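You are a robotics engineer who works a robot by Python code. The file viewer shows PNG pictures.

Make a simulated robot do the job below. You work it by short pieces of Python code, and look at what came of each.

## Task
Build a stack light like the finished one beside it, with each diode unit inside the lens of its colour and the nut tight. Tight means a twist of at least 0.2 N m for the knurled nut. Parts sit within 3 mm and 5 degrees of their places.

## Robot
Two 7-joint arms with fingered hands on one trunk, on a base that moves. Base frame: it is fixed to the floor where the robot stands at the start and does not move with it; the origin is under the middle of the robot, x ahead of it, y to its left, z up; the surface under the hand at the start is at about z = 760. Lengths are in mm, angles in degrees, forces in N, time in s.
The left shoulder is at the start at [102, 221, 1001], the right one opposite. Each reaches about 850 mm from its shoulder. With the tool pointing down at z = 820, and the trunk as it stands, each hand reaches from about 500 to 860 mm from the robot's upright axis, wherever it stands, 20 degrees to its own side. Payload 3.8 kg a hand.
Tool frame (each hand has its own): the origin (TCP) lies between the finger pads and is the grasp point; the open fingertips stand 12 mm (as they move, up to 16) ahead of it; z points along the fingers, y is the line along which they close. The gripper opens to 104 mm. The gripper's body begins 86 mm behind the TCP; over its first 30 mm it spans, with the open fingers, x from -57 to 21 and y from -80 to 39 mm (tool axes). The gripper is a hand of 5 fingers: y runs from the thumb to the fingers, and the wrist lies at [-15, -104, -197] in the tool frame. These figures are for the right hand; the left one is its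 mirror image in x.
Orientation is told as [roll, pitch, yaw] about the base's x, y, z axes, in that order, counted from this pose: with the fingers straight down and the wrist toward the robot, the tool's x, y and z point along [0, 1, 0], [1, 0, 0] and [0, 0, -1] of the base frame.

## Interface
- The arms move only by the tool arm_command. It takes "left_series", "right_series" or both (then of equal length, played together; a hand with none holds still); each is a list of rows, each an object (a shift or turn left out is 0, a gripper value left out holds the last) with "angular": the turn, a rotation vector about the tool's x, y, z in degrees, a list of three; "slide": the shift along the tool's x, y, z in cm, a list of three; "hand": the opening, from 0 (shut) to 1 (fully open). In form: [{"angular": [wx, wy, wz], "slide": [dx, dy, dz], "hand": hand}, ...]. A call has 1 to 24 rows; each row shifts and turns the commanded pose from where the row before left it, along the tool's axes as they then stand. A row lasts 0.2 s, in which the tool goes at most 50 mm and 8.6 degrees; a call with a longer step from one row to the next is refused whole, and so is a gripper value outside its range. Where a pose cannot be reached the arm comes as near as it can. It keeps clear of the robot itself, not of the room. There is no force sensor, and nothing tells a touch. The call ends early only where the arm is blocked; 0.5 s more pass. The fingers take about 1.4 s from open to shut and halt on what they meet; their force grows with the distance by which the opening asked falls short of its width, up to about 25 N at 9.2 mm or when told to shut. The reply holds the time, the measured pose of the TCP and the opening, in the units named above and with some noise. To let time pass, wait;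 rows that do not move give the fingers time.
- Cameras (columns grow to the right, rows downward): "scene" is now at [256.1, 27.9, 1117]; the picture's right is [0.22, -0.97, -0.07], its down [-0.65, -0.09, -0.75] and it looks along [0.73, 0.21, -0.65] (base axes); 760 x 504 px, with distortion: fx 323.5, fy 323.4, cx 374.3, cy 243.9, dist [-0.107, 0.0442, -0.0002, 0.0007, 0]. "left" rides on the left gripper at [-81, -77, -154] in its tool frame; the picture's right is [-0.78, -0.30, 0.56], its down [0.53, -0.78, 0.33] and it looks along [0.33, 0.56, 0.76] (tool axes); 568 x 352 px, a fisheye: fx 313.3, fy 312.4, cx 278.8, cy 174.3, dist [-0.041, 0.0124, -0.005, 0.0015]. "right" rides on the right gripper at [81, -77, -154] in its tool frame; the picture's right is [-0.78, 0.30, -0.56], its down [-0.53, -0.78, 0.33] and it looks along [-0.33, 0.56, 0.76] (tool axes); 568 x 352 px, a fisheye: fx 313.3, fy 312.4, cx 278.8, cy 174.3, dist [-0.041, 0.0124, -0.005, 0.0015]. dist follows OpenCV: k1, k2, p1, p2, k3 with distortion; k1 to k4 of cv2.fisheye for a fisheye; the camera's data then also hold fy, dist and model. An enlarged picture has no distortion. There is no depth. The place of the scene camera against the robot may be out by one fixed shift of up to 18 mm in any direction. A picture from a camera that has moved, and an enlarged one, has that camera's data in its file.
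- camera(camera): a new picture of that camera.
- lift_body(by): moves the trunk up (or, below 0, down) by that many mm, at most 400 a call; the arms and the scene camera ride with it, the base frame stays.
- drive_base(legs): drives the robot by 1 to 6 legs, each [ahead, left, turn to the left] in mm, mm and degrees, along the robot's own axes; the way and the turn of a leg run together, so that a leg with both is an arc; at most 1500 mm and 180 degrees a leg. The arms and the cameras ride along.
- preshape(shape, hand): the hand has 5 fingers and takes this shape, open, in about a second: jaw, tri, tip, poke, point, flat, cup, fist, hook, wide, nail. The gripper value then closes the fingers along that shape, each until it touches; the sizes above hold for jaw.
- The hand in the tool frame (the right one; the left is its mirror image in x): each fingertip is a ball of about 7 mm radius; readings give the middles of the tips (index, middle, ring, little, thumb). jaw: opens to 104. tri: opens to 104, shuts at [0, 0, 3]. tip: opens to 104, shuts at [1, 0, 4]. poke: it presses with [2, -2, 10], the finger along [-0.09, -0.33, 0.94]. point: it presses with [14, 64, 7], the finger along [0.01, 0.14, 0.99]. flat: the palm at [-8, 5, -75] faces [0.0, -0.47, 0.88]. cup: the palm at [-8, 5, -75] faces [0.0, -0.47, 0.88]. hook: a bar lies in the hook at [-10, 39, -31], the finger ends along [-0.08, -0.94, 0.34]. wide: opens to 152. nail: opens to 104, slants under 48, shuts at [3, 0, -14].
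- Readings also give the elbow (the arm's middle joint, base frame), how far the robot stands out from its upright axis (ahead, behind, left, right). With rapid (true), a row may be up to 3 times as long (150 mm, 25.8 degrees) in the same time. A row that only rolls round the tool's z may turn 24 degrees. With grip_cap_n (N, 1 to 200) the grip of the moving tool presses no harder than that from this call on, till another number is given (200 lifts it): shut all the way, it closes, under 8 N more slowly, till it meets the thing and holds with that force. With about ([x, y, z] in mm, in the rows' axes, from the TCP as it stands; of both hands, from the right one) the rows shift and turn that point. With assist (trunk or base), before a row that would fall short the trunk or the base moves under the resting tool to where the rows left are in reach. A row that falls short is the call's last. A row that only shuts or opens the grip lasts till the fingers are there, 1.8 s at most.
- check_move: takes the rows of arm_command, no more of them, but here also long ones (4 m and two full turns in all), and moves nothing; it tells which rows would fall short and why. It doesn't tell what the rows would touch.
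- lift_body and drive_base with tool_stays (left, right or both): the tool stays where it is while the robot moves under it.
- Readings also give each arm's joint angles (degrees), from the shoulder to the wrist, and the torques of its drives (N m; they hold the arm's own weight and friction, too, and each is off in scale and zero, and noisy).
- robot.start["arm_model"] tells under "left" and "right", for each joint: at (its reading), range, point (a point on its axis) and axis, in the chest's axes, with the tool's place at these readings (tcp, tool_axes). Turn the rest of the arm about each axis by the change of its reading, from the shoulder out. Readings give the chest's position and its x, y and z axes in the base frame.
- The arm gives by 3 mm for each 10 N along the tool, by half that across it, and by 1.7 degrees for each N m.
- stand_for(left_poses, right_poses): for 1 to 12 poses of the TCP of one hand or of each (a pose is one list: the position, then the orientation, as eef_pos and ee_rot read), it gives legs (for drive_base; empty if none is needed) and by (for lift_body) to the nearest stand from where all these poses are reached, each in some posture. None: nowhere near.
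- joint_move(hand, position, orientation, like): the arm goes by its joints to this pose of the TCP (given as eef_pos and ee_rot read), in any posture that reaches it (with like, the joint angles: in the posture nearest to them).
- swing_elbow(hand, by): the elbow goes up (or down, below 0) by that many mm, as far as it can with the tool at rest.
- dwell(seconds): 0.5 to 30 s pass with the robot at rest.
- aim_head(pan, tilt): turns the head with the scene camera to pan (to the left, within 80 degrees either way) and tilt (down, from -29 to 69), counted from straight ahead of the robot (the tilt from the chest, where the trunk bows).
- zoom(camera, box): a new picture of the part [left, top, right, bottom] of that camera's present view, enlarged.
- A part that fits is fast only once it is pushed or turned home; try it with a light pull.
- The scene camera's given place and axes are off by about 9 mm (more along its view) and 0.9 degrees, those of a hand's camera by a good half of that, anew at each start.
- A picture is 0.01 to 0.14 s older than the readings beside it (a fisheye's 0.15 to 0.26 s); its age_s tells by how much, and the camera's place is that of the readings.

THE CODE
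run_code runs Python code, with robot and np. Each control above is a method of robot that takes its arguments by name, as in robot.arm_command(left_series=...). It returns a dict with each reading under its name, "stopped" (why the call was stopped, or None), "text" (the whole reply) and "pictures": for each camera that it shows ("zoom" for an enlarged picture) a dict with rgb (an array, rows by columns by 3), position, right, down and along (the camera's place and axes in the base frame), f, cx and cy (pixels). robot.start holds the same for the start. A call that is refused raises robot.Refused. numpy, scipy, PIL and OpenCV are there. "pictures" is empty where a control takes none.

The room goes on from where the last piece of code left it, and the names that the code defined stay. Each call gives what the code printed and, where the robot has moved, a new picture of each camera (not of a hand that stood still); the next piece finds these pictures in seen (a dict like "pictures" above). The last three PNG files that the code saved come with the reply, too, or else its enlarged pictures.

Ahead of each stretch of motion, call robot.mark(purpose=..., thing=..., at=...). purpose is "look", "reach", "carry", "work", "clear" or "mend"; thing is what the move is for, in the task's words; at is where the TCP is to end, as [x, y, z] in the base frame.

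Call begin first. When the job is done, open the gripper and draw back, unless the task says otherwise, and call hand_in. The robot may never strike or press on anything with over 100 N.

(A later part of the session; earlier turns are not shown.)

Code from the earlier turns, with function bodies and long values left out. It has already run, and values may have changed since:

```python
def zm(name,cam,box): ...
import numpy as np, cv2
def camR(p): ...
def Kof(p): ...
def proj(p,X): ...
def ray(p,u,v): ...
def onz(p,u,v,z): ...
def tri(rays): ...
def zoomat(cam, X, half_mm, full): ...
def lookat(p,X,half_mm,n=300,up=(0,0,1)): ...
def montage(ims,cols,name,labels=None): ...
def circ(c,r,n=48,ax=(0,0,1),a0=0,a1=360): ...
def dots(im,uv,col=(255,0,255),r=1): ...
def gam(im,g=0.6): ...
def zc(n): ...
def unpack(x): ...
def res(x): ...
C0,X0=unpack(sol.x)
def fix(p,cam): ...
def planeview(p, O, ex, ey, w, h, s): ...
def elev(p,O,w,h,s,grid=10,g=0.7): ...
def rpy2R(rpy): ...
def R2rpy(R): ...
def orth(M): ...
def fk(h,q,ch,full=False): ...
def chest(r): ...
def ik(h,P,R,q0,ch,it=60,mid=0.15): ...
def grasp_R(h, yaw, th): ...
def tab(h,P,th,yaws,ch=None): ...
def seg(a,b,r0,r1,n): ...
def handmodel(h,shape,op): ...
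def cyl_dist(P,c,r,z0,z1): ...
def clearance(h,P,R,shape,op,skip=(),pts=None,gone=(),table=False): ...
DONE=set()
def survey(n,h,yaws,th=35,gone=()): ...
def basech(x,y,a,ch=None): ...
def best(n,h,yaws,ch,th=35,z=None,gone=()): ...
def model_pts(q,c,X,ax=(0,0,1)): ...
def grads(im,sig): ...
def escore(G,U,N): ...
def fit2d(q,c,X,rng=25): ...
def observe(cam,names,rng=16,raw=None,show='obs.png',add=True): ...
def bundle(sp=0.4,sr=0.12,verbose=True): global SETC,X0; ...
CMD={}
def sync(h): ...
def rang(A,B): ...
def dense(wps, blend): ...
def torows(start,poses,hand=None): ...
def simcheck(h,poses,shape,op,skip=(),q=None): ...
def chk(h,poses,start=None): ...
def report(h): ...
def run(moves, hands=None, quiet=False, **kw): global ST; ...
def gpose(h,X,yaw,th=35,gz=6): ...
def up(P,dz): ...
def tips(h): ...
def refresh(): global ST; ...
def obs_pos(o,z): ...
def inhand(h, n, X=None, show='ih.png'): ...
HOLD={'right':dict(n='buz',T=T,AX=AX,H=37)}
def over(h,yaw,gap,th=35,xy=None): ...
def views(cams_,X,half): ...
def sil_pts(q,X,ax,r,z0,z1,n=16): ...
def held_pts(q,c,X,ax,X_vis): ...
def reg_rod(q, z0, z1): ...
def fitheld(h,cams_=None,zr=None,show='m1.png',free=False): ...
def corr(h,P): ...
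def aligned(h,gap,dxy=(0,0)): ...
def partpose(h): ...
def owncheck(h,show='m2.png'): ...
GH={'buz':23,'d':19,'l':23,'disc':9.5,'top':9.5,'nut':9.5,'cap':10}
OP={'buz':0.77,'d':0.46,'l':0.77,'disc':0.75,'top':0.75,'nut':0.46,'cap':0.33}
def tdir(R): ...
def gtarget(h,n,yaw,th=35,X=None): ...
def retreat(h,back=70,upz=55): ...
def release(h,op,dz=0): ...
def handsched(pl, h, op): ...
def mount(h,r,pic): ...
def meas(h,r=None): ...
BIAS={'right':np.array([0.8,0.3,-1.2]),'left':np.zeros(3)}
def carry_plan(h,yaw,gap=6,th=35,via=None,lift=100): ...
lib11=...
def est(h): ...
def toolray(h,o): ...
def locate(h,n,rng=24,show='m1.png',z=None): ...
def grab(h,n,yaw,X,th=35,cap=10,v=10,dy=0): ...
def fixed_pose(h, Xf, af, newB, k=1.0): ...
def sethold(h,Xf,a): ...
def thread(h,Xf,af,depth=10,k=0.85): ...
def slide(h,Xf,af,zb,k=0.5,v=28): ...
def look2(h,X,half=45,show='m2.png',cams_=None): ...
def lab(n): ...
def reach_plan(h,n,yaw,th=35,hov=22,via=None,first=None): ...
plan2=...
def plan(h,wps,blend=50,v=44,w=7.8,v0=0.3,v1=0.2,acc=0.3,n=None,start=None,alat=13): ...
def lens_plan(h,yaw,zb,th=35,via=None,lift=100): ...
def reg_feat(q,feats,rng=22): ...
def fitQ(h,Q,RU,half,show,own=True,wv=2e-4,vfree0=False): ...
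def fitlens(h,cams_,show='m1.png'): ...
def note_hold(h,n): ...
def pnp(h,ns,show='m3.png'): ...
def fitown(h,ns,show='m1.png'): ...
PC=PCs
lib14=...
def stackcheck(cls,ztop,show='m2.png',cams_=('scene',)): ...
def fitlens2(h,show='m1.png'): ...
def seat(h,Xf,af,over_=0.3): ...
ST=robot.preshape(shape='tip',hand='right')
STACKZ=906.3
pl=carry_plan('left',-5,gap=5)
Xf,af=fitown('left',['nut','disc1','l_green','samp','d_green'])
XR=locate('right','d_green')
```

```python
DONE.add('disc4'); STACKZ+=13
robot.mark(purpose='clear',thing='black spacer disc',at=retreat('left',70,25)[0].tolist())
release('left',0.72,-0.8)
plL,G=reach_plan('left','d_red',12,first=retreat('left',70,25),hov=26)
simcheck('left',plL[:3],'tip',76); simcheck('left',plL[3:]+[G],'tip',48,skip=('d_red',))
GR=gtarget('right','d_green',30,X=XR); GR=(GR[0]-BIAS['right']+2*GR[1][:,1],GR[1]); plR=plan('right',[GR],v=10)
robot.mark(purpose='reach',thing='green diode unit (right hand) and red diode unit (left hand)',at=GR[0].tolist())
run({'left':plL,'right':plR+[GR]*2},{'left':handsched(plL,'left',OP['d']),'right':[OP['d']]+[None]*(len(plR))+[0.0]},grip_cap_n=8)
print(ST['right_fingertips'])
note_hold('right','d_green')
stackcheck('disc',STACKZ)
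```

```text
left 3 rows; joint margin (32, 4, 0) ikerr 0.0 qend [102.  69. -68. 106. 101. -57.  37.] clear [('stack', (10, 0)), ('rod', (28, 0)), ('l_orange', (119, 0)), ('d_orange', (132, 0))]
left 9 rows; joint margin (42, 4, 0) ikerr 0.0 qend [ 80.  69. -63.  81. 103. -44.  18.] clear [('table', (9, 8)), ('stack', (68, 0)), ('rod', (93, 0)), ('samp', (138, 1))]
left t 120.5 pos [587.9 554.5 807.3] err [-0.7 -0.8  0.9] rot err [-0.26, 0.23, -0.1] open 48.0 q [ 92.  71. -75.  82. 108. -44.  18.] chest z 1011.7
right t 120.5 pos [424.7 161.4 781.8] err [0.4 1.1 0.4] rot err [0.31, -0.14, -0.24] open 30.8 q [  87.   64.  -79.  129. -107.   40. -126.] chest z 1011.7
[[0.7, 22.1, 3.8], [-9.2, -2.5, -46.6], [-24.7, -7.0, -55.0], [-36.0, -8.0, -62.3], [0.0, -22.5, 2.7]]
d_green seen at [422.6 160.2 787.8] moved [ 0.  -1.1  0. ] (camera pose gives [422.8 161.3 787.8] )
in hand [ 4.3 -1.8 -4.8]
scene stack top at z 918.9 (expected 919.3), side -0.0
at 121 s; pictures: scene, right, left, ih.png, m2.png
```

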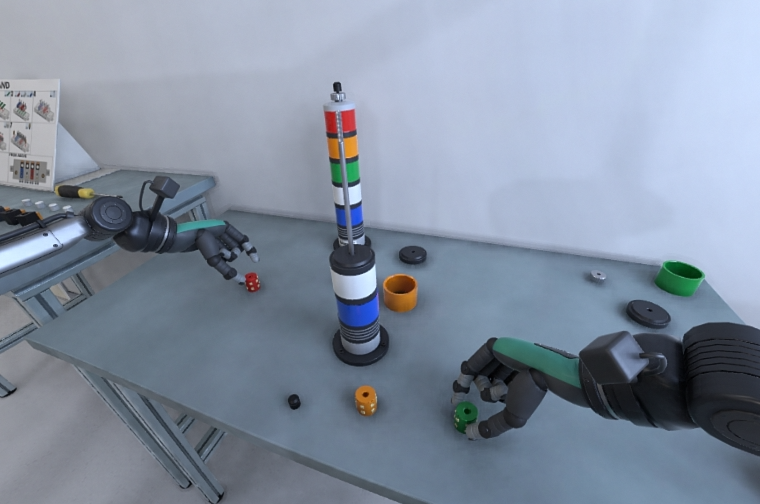

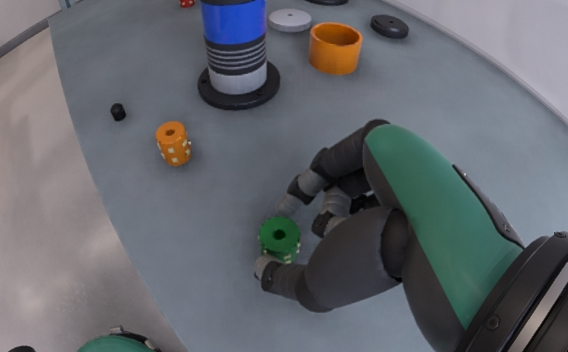

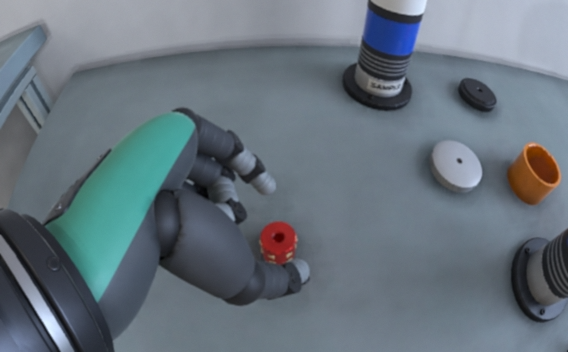

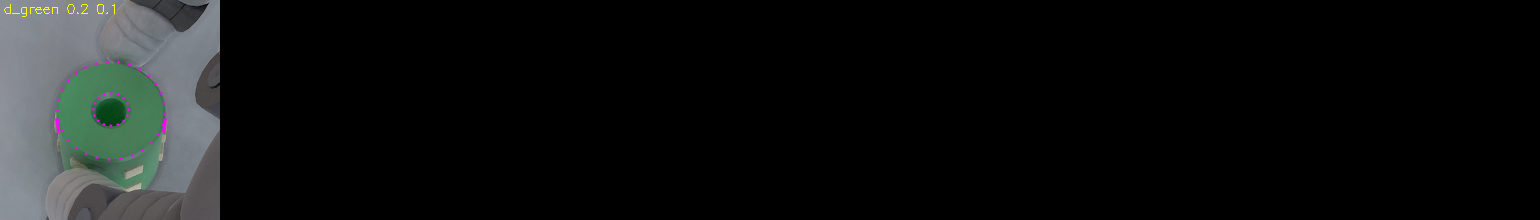

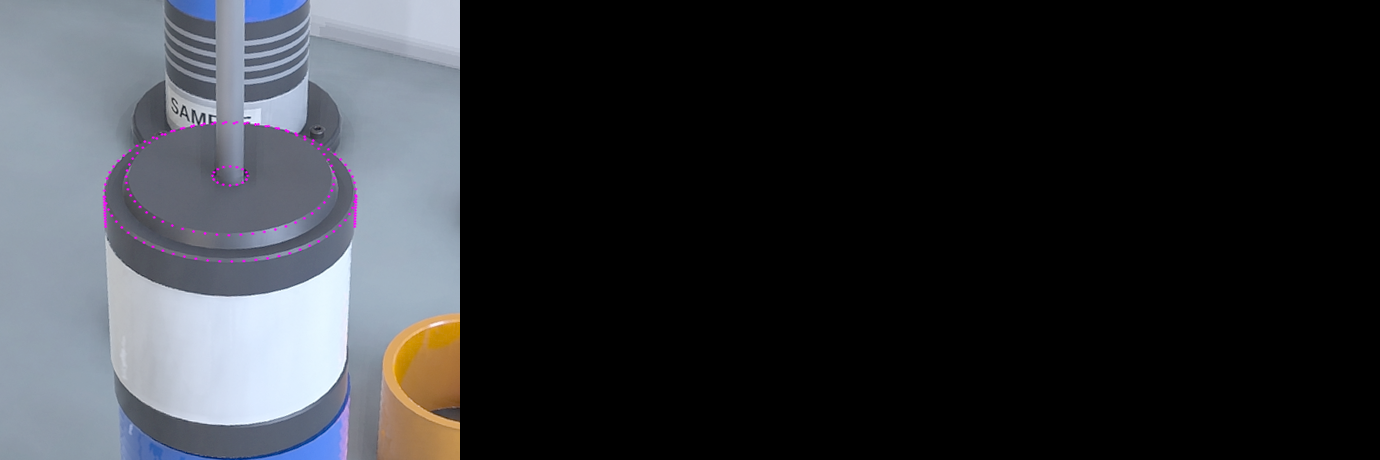

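```python
STACKZ=919.1
run({'right':[CMD['right']]},{'right':[0.0]},quiet=True); print(ST['right_opening'],ST['right_fingertips'])
assert 14<ST['right_opening']<23
note_hold('right','d_green')
pl=carry_plan('right',32,gap=5)
simcheck('right',pl,'tip',24,skip=('d_green',))
robot.mark(purpose='carry',thing='green diode unit onto the rod',at=[515,316,STACKZ+22])
run({'right':pl}); print(ST['right_fingertips'])
Xf,af=fitown('right',['samp','cap','d_red','disc2','nut','d_orange','disc1'])
```

```text
21.3 [[-0.2, 17.4, 3.9], [-8.5, -2.8, -51.0], [-24.5, -6.6, -58.7], [-35.7, -8.2, -65.0], [-0.8, -16.2, 3.8]]
d_green seen at [425.3 161.  787.8] moved [ 2.8 -0.3  0. ] (camera pose gives [425.6 161.9 787.8] )
in hand [ 3.7  0.9 -5.2]
right 15 rows; joint margin (14, 4, 1) ikerr 0.0 qend [ 125.   17.  -65.   74.  -82.   72. -131.] clear [('rod', (18, 14)), ('table', (23, 0)), ('d_orange', (88, 0)), ('stack', (108, 4))]
right t 124.8 pos [ 512.9  317.4 1109.7] err [-0.5  0.5 -0.3] rot err [-0.1, -0.04, -0.1] open 21.3 q [ 125.   17.  -66.   74.  -81.   72. -131.] chest z 1011.3
[[0.3, 16.8, 3.3], [-9.3, -1.6, -59.2], [-25.2, -4.1, -65.9], [-37.3, -6.2, -70.0], [-0.2, -15.7, 2.3]]
pnp [0.56, -0.17, 0.5, 0.27, 0.03, 0.02] [('samp', 0.2), ('cap', 1.3), ('d_red', 0.8), ('disc2', 9.4)]
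scene shift 0.13; 
fit [1.33, -0.03, -0.23, -0.24, -0.01, 0.28] bottom - rod axis [1.39, -0.02] bottom z 1088.2 (tip +4.8, stack +169.1) tilt [-0.24, -0.01]
at 125 s; pictures: scene, right, ih.png, m3.png, m1.png
```

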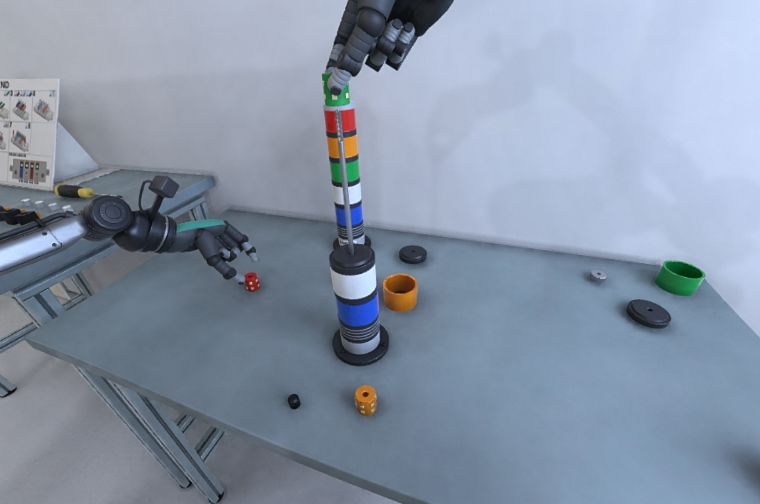

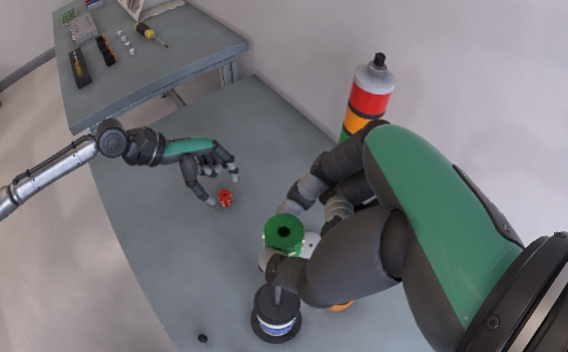

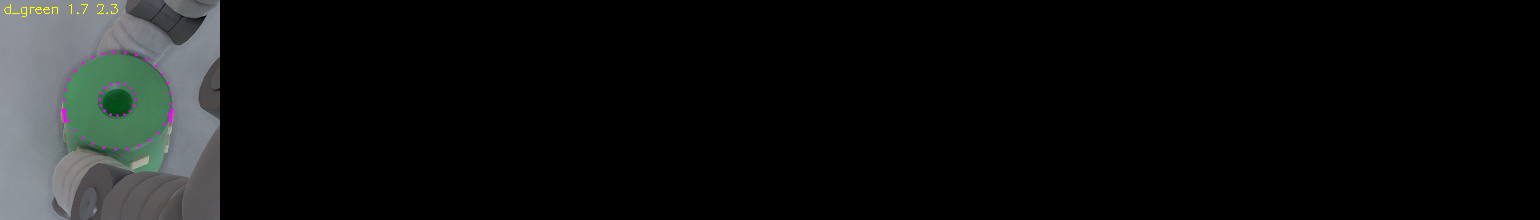

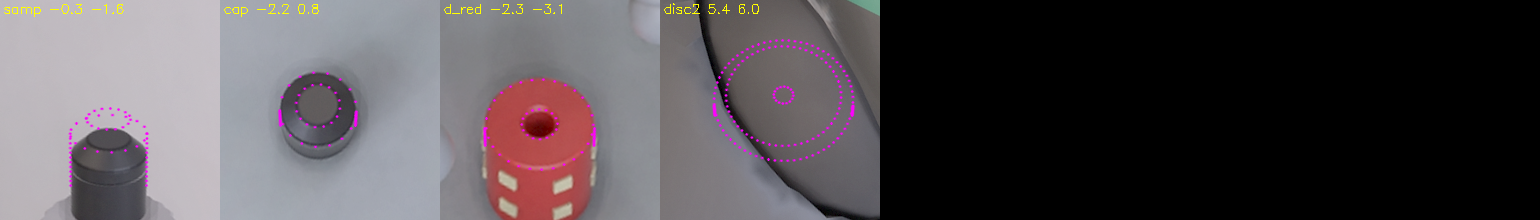

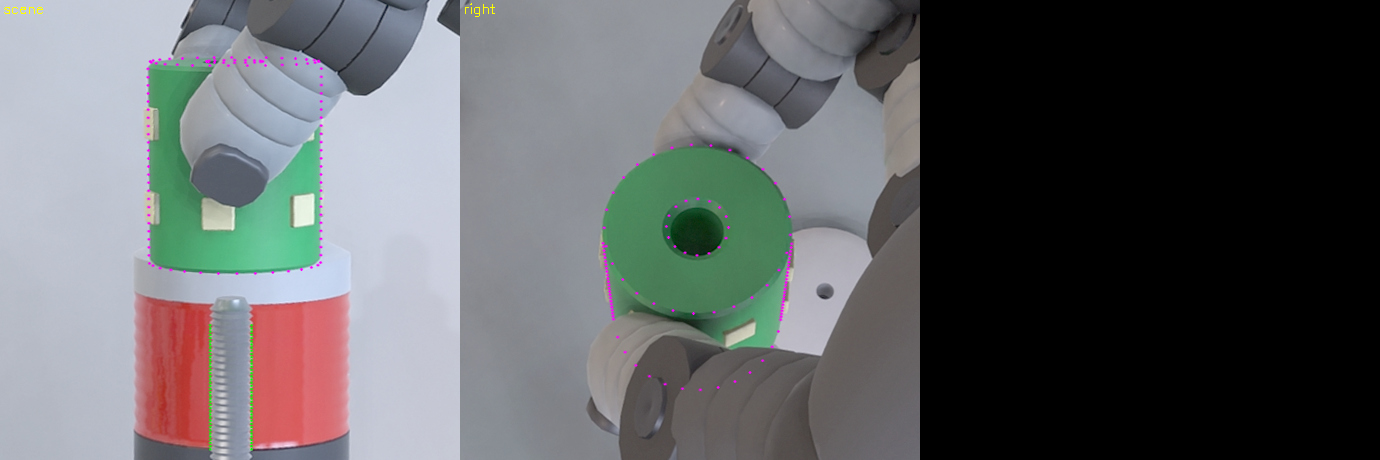

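```python
lib14=lib14.replace("ob=observe(h,ns,rng=14,","ob=observe(h,ns,rng=28,"); exec(lib14)
PC['d']=[(11.5,0,'a'),(4.3,0,'a'),(12,-27.6,'f')]
def setstack(cls):
    X0[cls+'_s']=np.r_[X0['rodtop'][:2],STACKZ]; DONE.add(cls+'_s'); return cls+'_s'
Xf,af=fitown('right',['samp','cap','d_red','top',setstack('disc')])
```

```text
pnp [1.44, -4.5, -2.08, -0.05, 0.05, -0.15] [('samp', 0.0), ('cap', 0.3), ('d_red', 0.2), ('top', 0.3), ('disc_s', 1.3)]
scene shift 0.13; 
fit [4.18, 1.13, -0.51, -3.14, -0.92, -0.46] bottom - rod axis [4.94, 1.35] bottom z 1088.0 (tip +4.5, stack +168.9) tilt [-3.14, -0.92]
at 125 s; pictures: m3.png, m1.png
```

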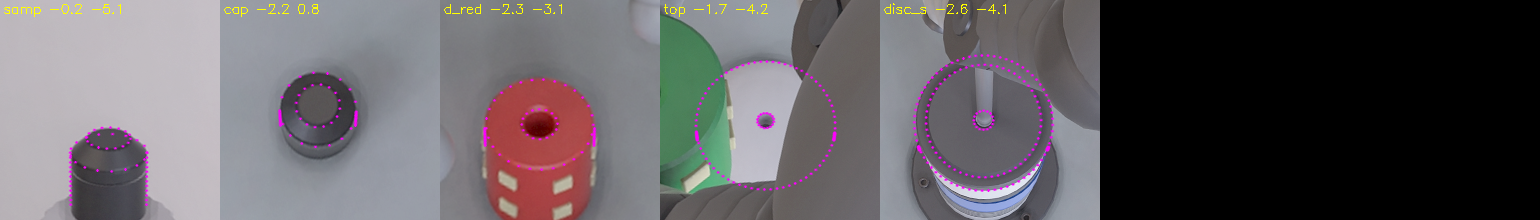

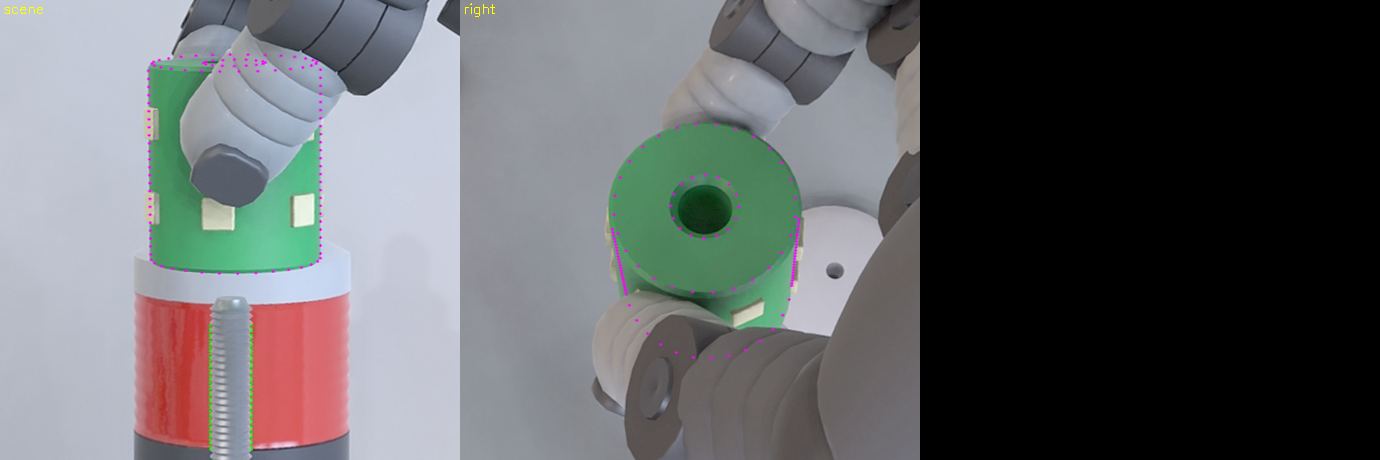

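```python
ST=robot.dwell(seconds=0.5); print(ST['right_eef_pos'],ST['right_ee_rot'],est('right')[0],R2rpy(est('right')[1])); report('right')
Xf,af=fitown('right',['samp','cap','d_red','top',setstack('disc')])
```

```text
[513.5, 318.0, 1110.2] [34.9, -0.1, 31.9] [ 513.6  317.2 1110.1] [35.  0. 32.]
right t 125.3 pos [ 512.7  317.3 1110. ] err [-0.7  0.4 -0. ] rot err [-0.09, -0.05, -0.11] open 21.3 q [ 125.   17.  -66.   74.  -81.   72. -131.] chest z 1011.3
pnp [0.55, -1.91, 1.34, 0.03, 0.04, -0.07] [('samp', 0.2), ('cap', 0.1), ('d_red', 0.2), ('top', 0.3), ('disc_s', 1.5)]
scene shift 0.13; 
fit [1.21, -0.13, -0.06, -1.1, -0.46, -0.91] bottom - rod axis [1.48, -0.01] bottom z 1088.4 (tip +4.9, stack +169.3) tilt [-1.1, -0.46]
at 125 s; pictures: scene, m3.png, m1.png
```

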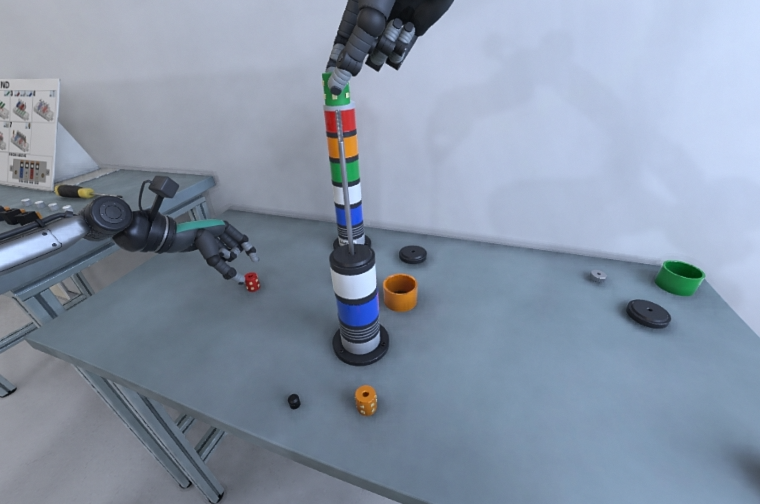

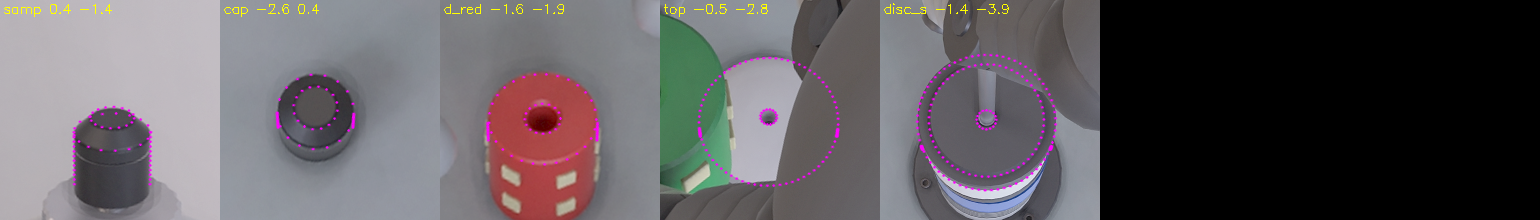

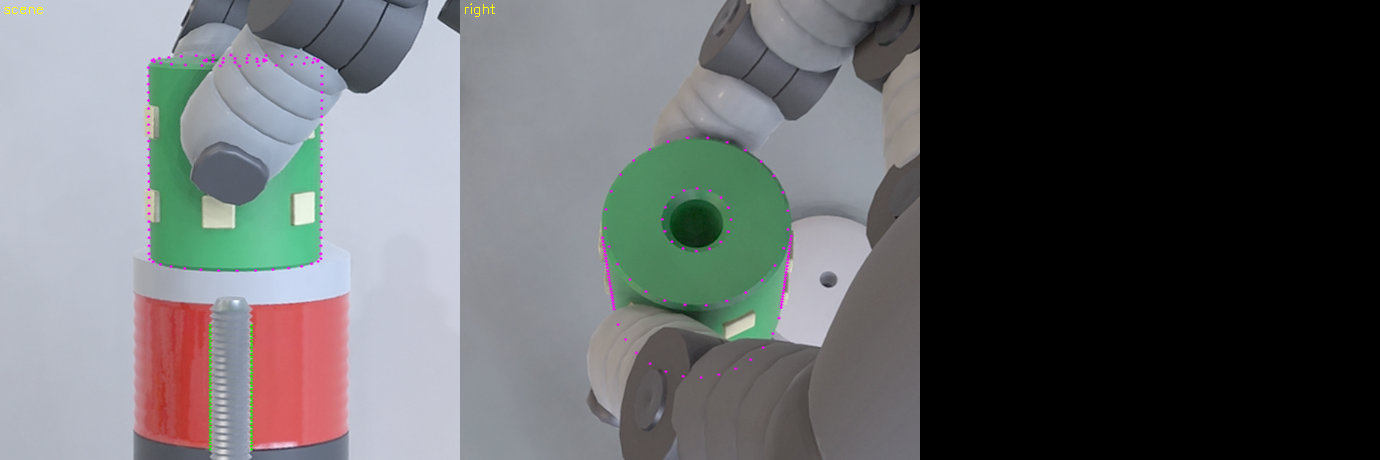

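```python
lib11=lib11.replace("+[up(A,-3.5-depth)]\n","+[up(A,-3.5-depth)]*2\n"); exec(lib11)
Xf=Xf+[0.25,0.2,0]
thread('right',Xf,af,depth=12,k=0.4)
Xf,af=fitown('right',['samp','cap','d_red','top'])
```

```text
[[0.3, 16.8, 3.3], [-9.3, -1.6, -59.2], [-25.2, -4.1, -65.9], [-37.3, -6.2, -70.0], [-0.2, -15.7, 2.3]]
pnp [0.31, -0.68, -0.19, 0.08, 0.04, -0.0] [('samp', 0.1), ('cap', 0.1), ('d_red', 0.1), ('top', 0.3)]
scene shift 0.13; 
fit [0.34, -0.31, -0.17, 0.86, -0.46, -0.07] bottom - rod axis [0.13, -0.19] bottom z 1071.3 (tip -12.2, stack +152.2) tilt [0.2, -0.73]
at 128 s; pictures: scene, right, m3.png, m1.png
```

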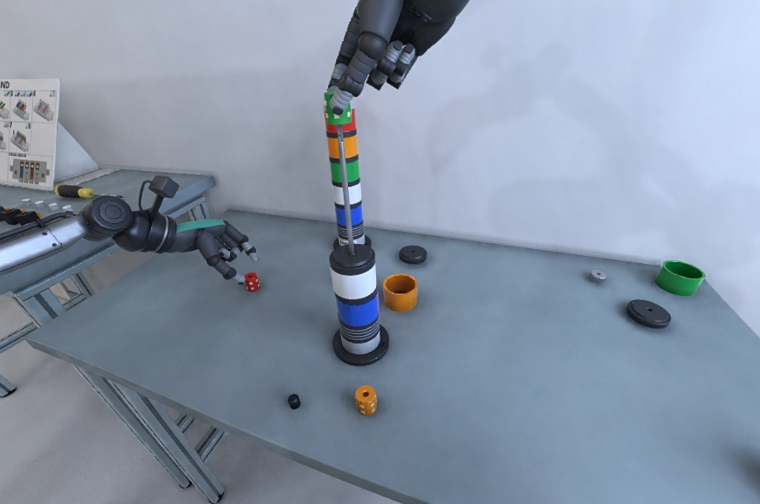

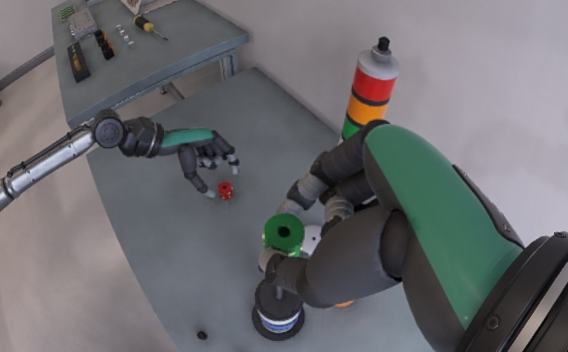

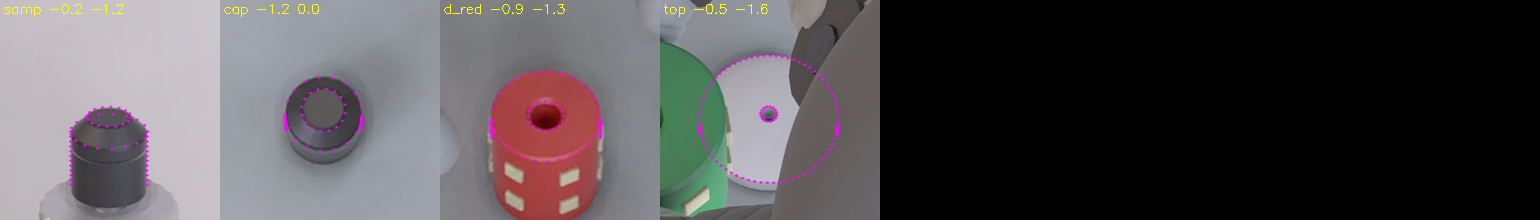

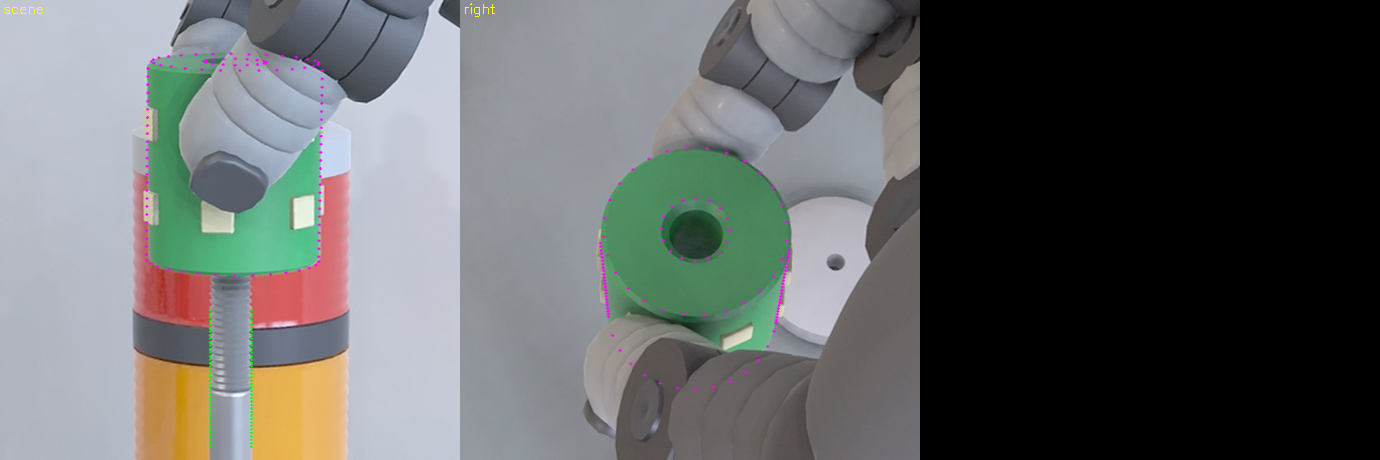

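```python
slide('right',Xf,af,STACKZ+0.5,k=0.4)
V=look2('right',np.r_[X0['rodtop'][:2],STACKZ+5],45,cams_=['scene','right'])
DONE.add('d_green')
for yaw in (-60,-50,-40):
    pl,G=reach_plan('right','l_green',yaw,first=retreat('right',70,20),hov=24)
    print(yaw); simcheck('right',pl+[G],'tip',80,skip=('l_green',))
```

```text
right t 130.2 pos [511.1 318.9 941.8] err [-0.6  1.8  0.3] rot err [0.33, 0.05, -0.1] open 21.6 q [ 110.   26.  -75.   93.  -92.   56. -126.] chest z 1012.6
[[0.3, 16.8, 3.3], [-9.3, -1.6, -59.2], [-25.2, -4.1, -65.9], [-37.3, -6.2, -70.0], [0.1, -15.8, 3.3]]
-60
right 20 rows; joint margin (28, 5, 19) ikerr 0.0 qend [ 103.   58.  -91.   78. -136.   55.  -65.] clear [('table', (14, 19)), ('stack', (20, 0)), ('rod', (28, 0)), ('wall', (38, 16))]
-50
right 19 rows; joint margin (34, 5, 18) ikerr 0.0 qend [  99.   61.  -86.   77. -130.   47.  -79.] clear [('table', (14, 18)), ('stack', (20, 0)), ('rod', (28, 0)), ('wall', (31, 16))]
-40
right 19 rows; joint margin (38, 7, 2) ikerr 0.0 qend [  97.   62.  -83.   73. -119.   40.  -98.] clear [('table', (14, 18)), ('stack', (20, 0)), ('wall', (22, 16)), ('rod', (28, 0))]
at 130 s; pictures: scene, right, m2.png
```

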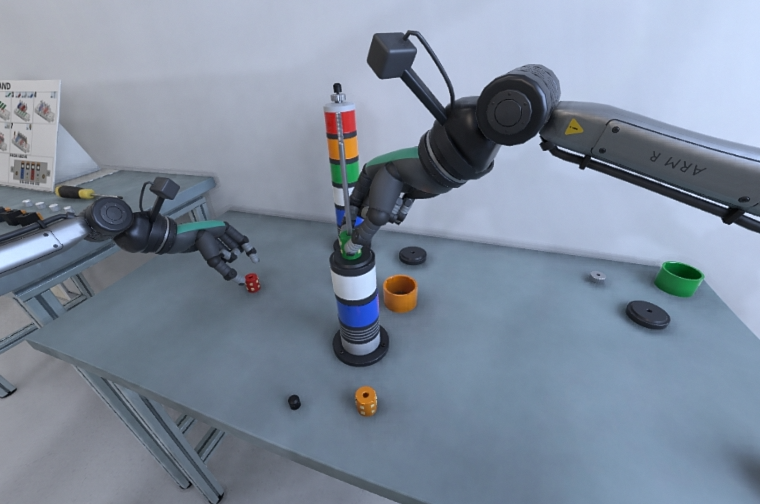

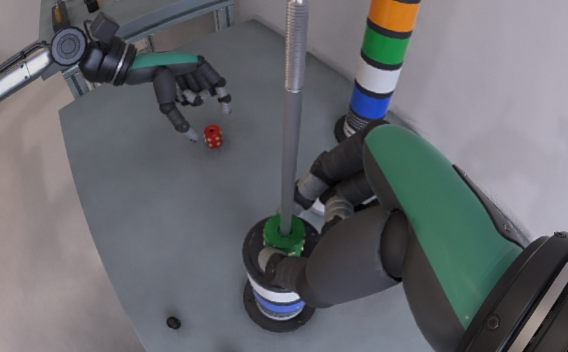

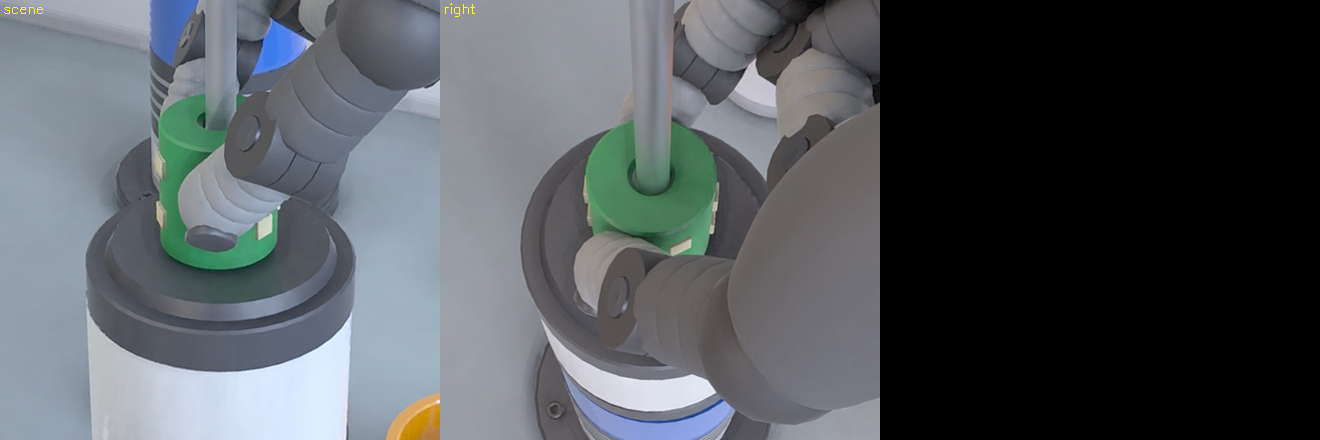

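```python
GH['l']=26
def go_reach(h,n,yaw,prev,op_rel,dz=-0.5,back=70,upz=20,hov=24,via=None):
    robot.mark(purpose='clear',thing=lab(prev),at=retreat(h,back,upz)[0].tolist())
    release(h,op_rel,dz)
    pl,G=reach_plan(h,n,yaw,first=retreat(h,back,upz),hov=hov,via=via); pl=pl+[pl[-1]]
    robot.mark(purpose='reach',thing=lab(n),at=G[0].tolist())
    run({h:pl},{h:handsched(pl,h,OP[zc(n)])})
    return locate(h,n)
X=go_reach('right','l_green',-45,'d_green',0.42)
```

```text
right t 136.3 pos [ 756.  -188.   812.8] err [-0.  -0.7  0.3] rot err [0.06, 0.05, -0.11] open 78.6 q [  99.   61.  -81.   76. -123.   47.  -91.] chest z 1012.6
l_green seen at [ 757.1 -186.1  795.6] moved [-0.6 -0.4  0. ] (camera pose gives [ 757.  -187.1  795.6] )
at 136 s; pictures: scene, right, m1.png
```

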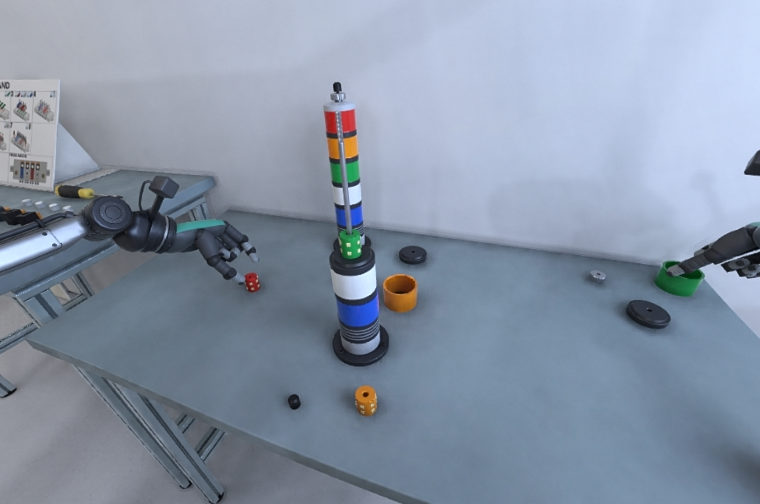

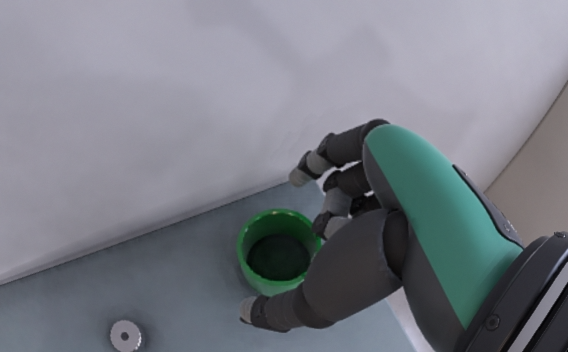

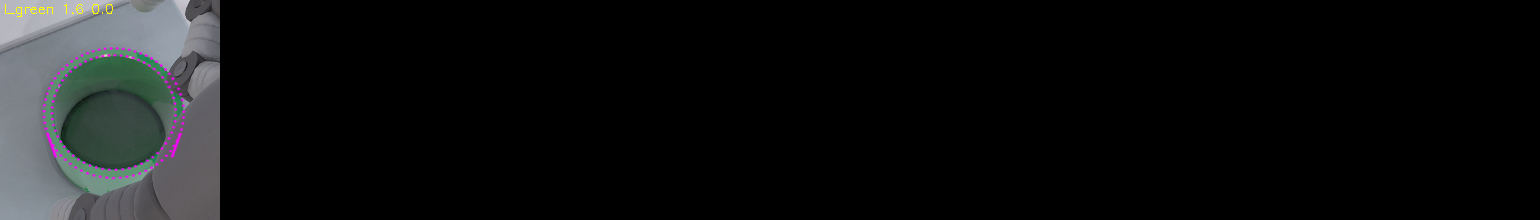

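```python
def grab(h,n,yaw,X,th=35,cap=10,v=10,dy=0):
    G=gtarget(h,n,yaw,th,X); G=(G[0]-BIAS[h]+dy*G[1][:,1],G[1]); pl=plan(h,[G],v=v)
    run({h:pl+[G,G]},{h:[None]*len(pl)+[0.0,None]},grip_cap_n=cap)
    print(ST[h+'_fingertips']); note_hold(h,n)
grab('right','l_green',-45,X,cap=9,dy=1)
V=look2('right',X-[0,0,8],50,cams_=['scene','right'])
via=[(CMD['right'][0]+[-8,3,70],CMD['right'][1]),(np.array([560,235,1146.]),grasp_R('right',20,35))]
pl=lens_plan('right',28,STACKZ+5,via=via)
simcheck('right',pl,'tip',56,skip=('l_green','stack'))
```

```text
right t 139.7 pos [ 757.  -187.6  788.5] err [0.8 0.9 0.1] rot err [0.07, 0.18, -0.06] open 49.2 q [  97.   61.  -82.   75. -125.   45.  -89.] chest z 1012.5
[[0.5, 30.6, 3.7], [-8.3, -2.8, -54.1], [-24.7, -7.0, -61.1], [-35.4, -8.0, -67.1], [-0.3, -36.2, 2.9]]
l_green seen at [ 756.5 -184.   795.6] moved [-1.2  1.7  0. ] (camera pose gives [ 757.1 -183.3  795.6] )
in hand [ 6.6 -2.9 -4.1]
right 26 rows; joint margin (39, 6, 15) ikerr 0.0 qend [ 112.   27.  -76.   94.  -94.   56. -120.] clear [('rod', (21, 20)), ('wall', (30, 0)), ('table', (30, 0)), ('disc1', (55, 0))]
at 140 s; pictures: scene, right, ih.png, m2.png
```

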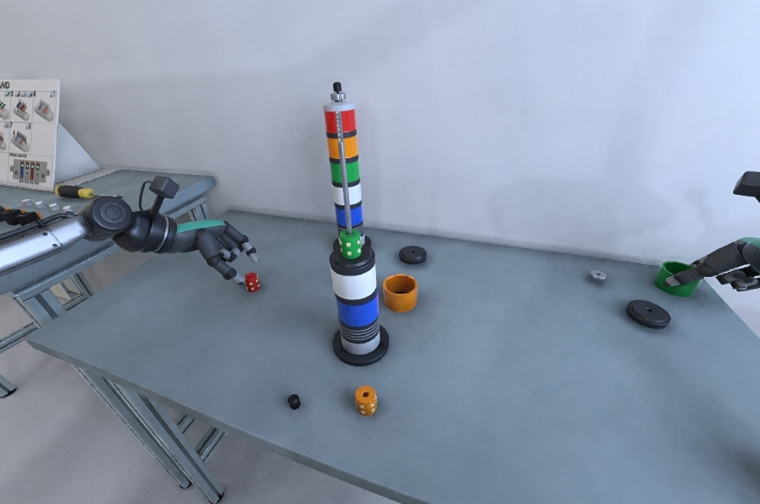

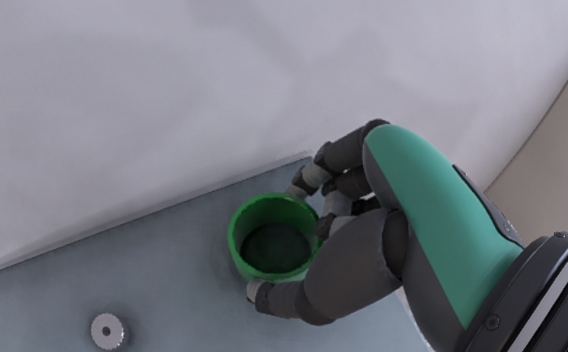

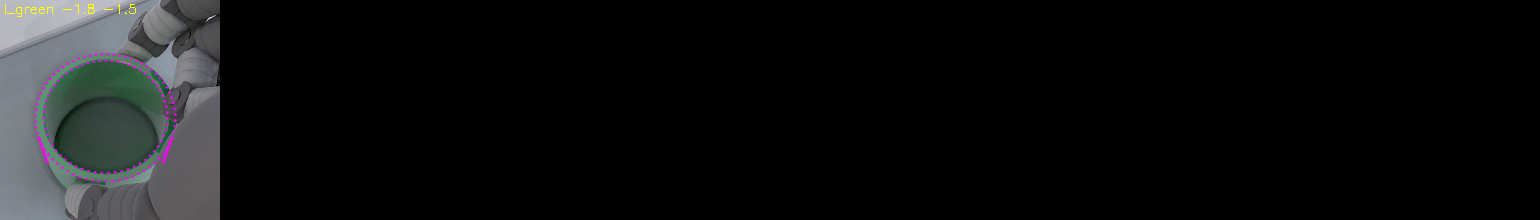

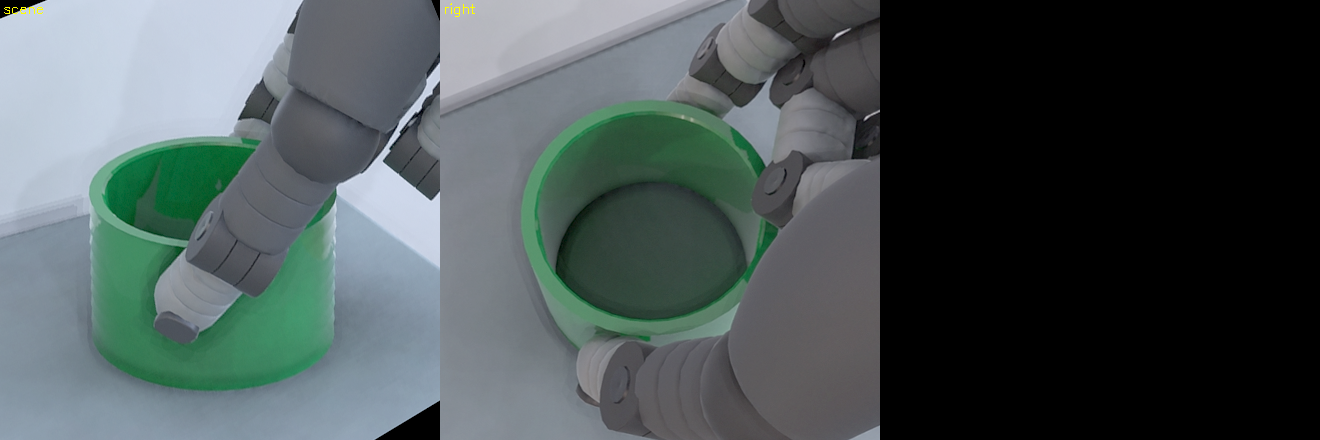

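```python
plan2=plan2.replace("blend=[70]*(len(wps)-2)+[28],v1=0.12)","blend=[70]*(len(wps)-2)+[28],v1=0.12,v=49,w=8.4,alat=15)"); exec(plan2)
pl=lens_plan('right',28,STACKZ+5,via=via); print(len(pl))
print(np.array([p+R@HOLD['right']['T']-[0,0,36]-X0['rodtop']+BIAS['right'] for p,R in pl])[-13:])
assert len(pl)<=24
robot.mark(purpose='carry',thing='green lens over the rod onto the disc',at=(pl[-1][0]-[0,0,8]).tolist())
run({'right':pl},quiet=True); ST=robot.dwell(seconds=0.5); print(ST['right_fingertips'])
Xf,af=fitlens2('right')
```

```text
24
[[  76.9 -156.8  -19. ]
 [  60.2 -120.4    5.7]
 [  42.1  -82.2   24.8]
 [  25.2  -48.3   32.6]
 [  11.7  -22.4   32.4]
 [   3.1   -6.    24.9]
 [   0.    -0.     5.5]
 [  -0.     0.   -27.8]
 [  -0.     0.   -71.3]
 [  -0.     0.  -107.7]
 [  -0.     0.  -134.5]
 [  -0.     0.  -151.7]
 [  -0.     0.  -159.4]]
[[0.5, 30.6, 3.7], [-9.3, -2.2, -58.0], [-25.0, -5.3, -65.5], [-37.0, -6.0, -69.8], [-1.0, -35.6, 2.5]]
scene shift -0.02; own shift [-1.15, 1.03, -0.36]; 
fit [2.11, 1.04, 2.1, -0.83, -0.2, 0.1] bottom - rod axis [2.38, 1.1] bottom z 926.2 (tip -157.3, stack +7.1) tilt [-0.83, -0.2]
at 145 s; pictures: scene, right, m1.png
```

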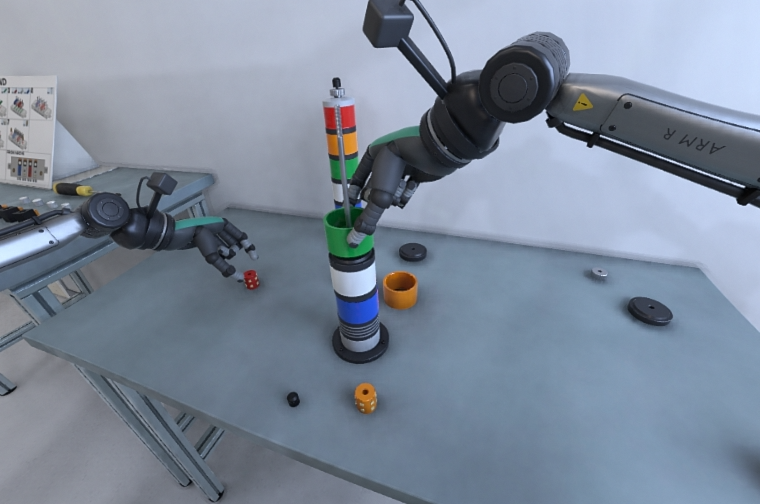

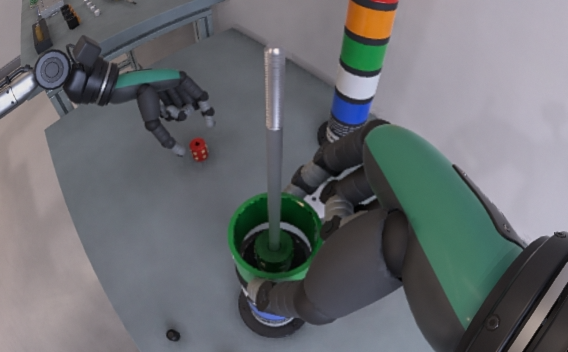

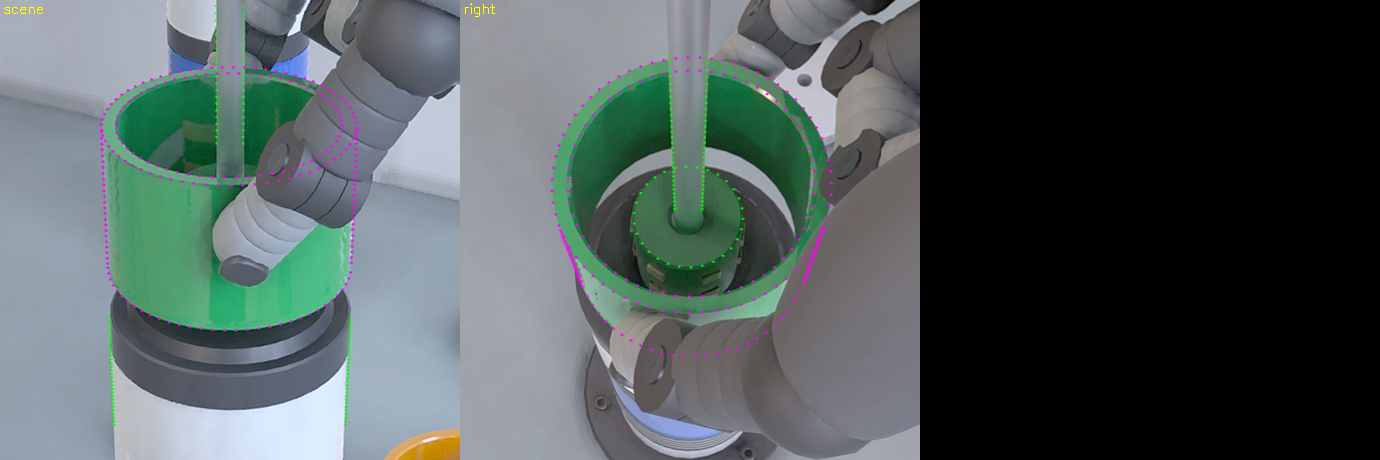

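```python
seat('right',Xf,af,over_=0.5)
Xf,af=fitlens2('right')
```

```text
right t 148.0 pos [518.  314.2 942.8] err [ 1.6 -1.1  0.4] rot err [0.18, -0.0, -0.16] open 49.3 q [ 110.   27.  -74.   94.  -96.   58. -120.] chest z 1009.8
[[1.1, 29.9, 4.5], [-9.3, -2.2, -58.0], [-25.0, -5.3, -65.5], [-37.0, -6.0, -69.8], [1.3, -35.2, 2.6]]
scene shift -0.05; own shift [0.58, 1.76, 1.63]; 
fit [-0.95, -0.01, 0.97, 0.14, 0.3, -0.22] bottom - rod axis [-0.71, 0.02] bottom z 916.6 (tip -166.9, stack -2.5) tilt [0.06, 0.28]
at 148 s; pictures: scene, right, m1.png
```

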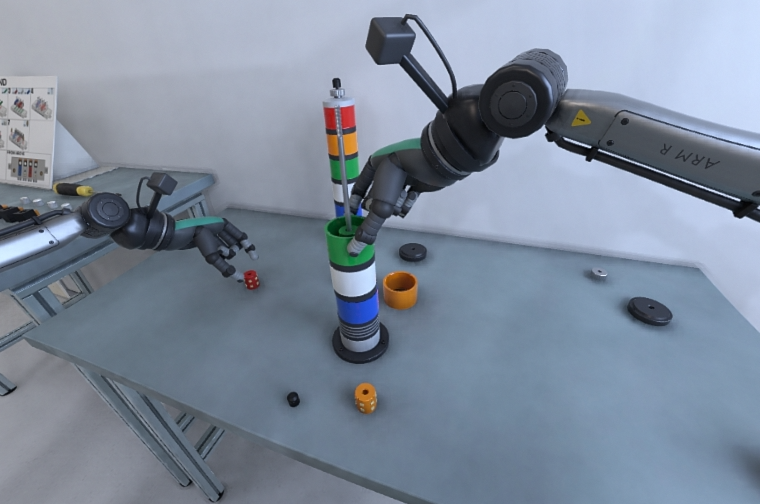

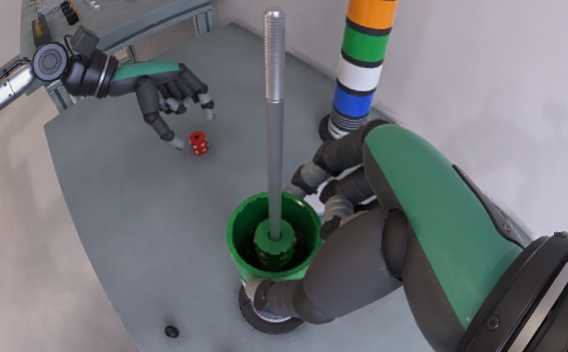

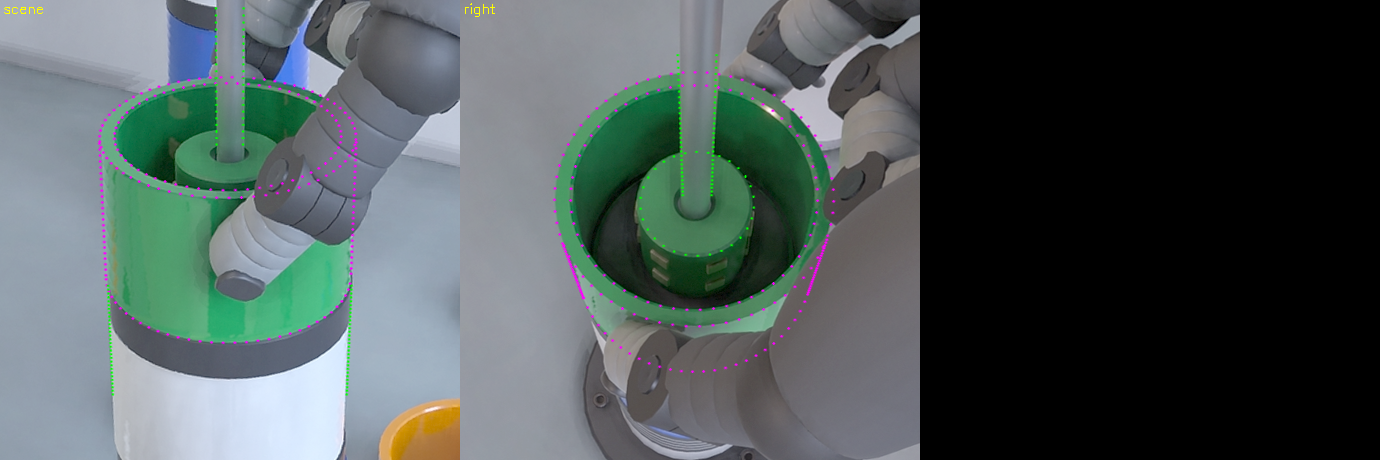

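```python
DONE.add('l_green'); STACKZ+=33.2
pl,G=reach_plan('right','disc1',-8,first=retreat('right',75,30),hov=24); simcheck('right',pl+[G],'tip',80,skip=('disc1',))
X=go_reach('right','disc1',-8,'l_green',0.75,dz=-0.4,back=75,upz=30)
stackcheck('l',STACKZ)
p,R=est('right'); tp=np.array(ST['right_fingertips'])@R.T+p; print(tp,ST['right_eef_pos'],p)
```

```text
right 17 rows; joint margin (31, 7, 16) ikerr 0.0 qend [  85.   72.  -71.   89.  -90.   37. -141.] clear [('table', (2, 16)), ('stack', (11, 0)), ('rod', (32, 0)), ('nut', (48, 16))]
right t 153.9 pos [ 660.8 -110.1  796.1] err [-0.  -1.2 -1. ] rot err [0.08, 0.08, 0.28] open 83.5 q [  87.   72.  -71.   90.  -89.   39. -141.] chest z 1011.8
disc1 seen at [ 660.3 -107.1  775.9] moved [-1.1 -0.4  0. ] (camera pose gives [ 659.6 -108.6  775.9] )
scene stack top at z 952.1 (expected 952.3), side 0.3
[[ 706.8 -112.7  793.7]
 [ 652.5 -142.3  830.4]
 [ 647.  -159.   827.6]
 [ 644.7 -171.6  827.4]
 [ 614.3 -100.7  793.9]] [659.5, -109.1, 796.8] [ 661.  -108.7  797.1]
at 154 s; pictures: scene, right, m1.png, m2.png
```

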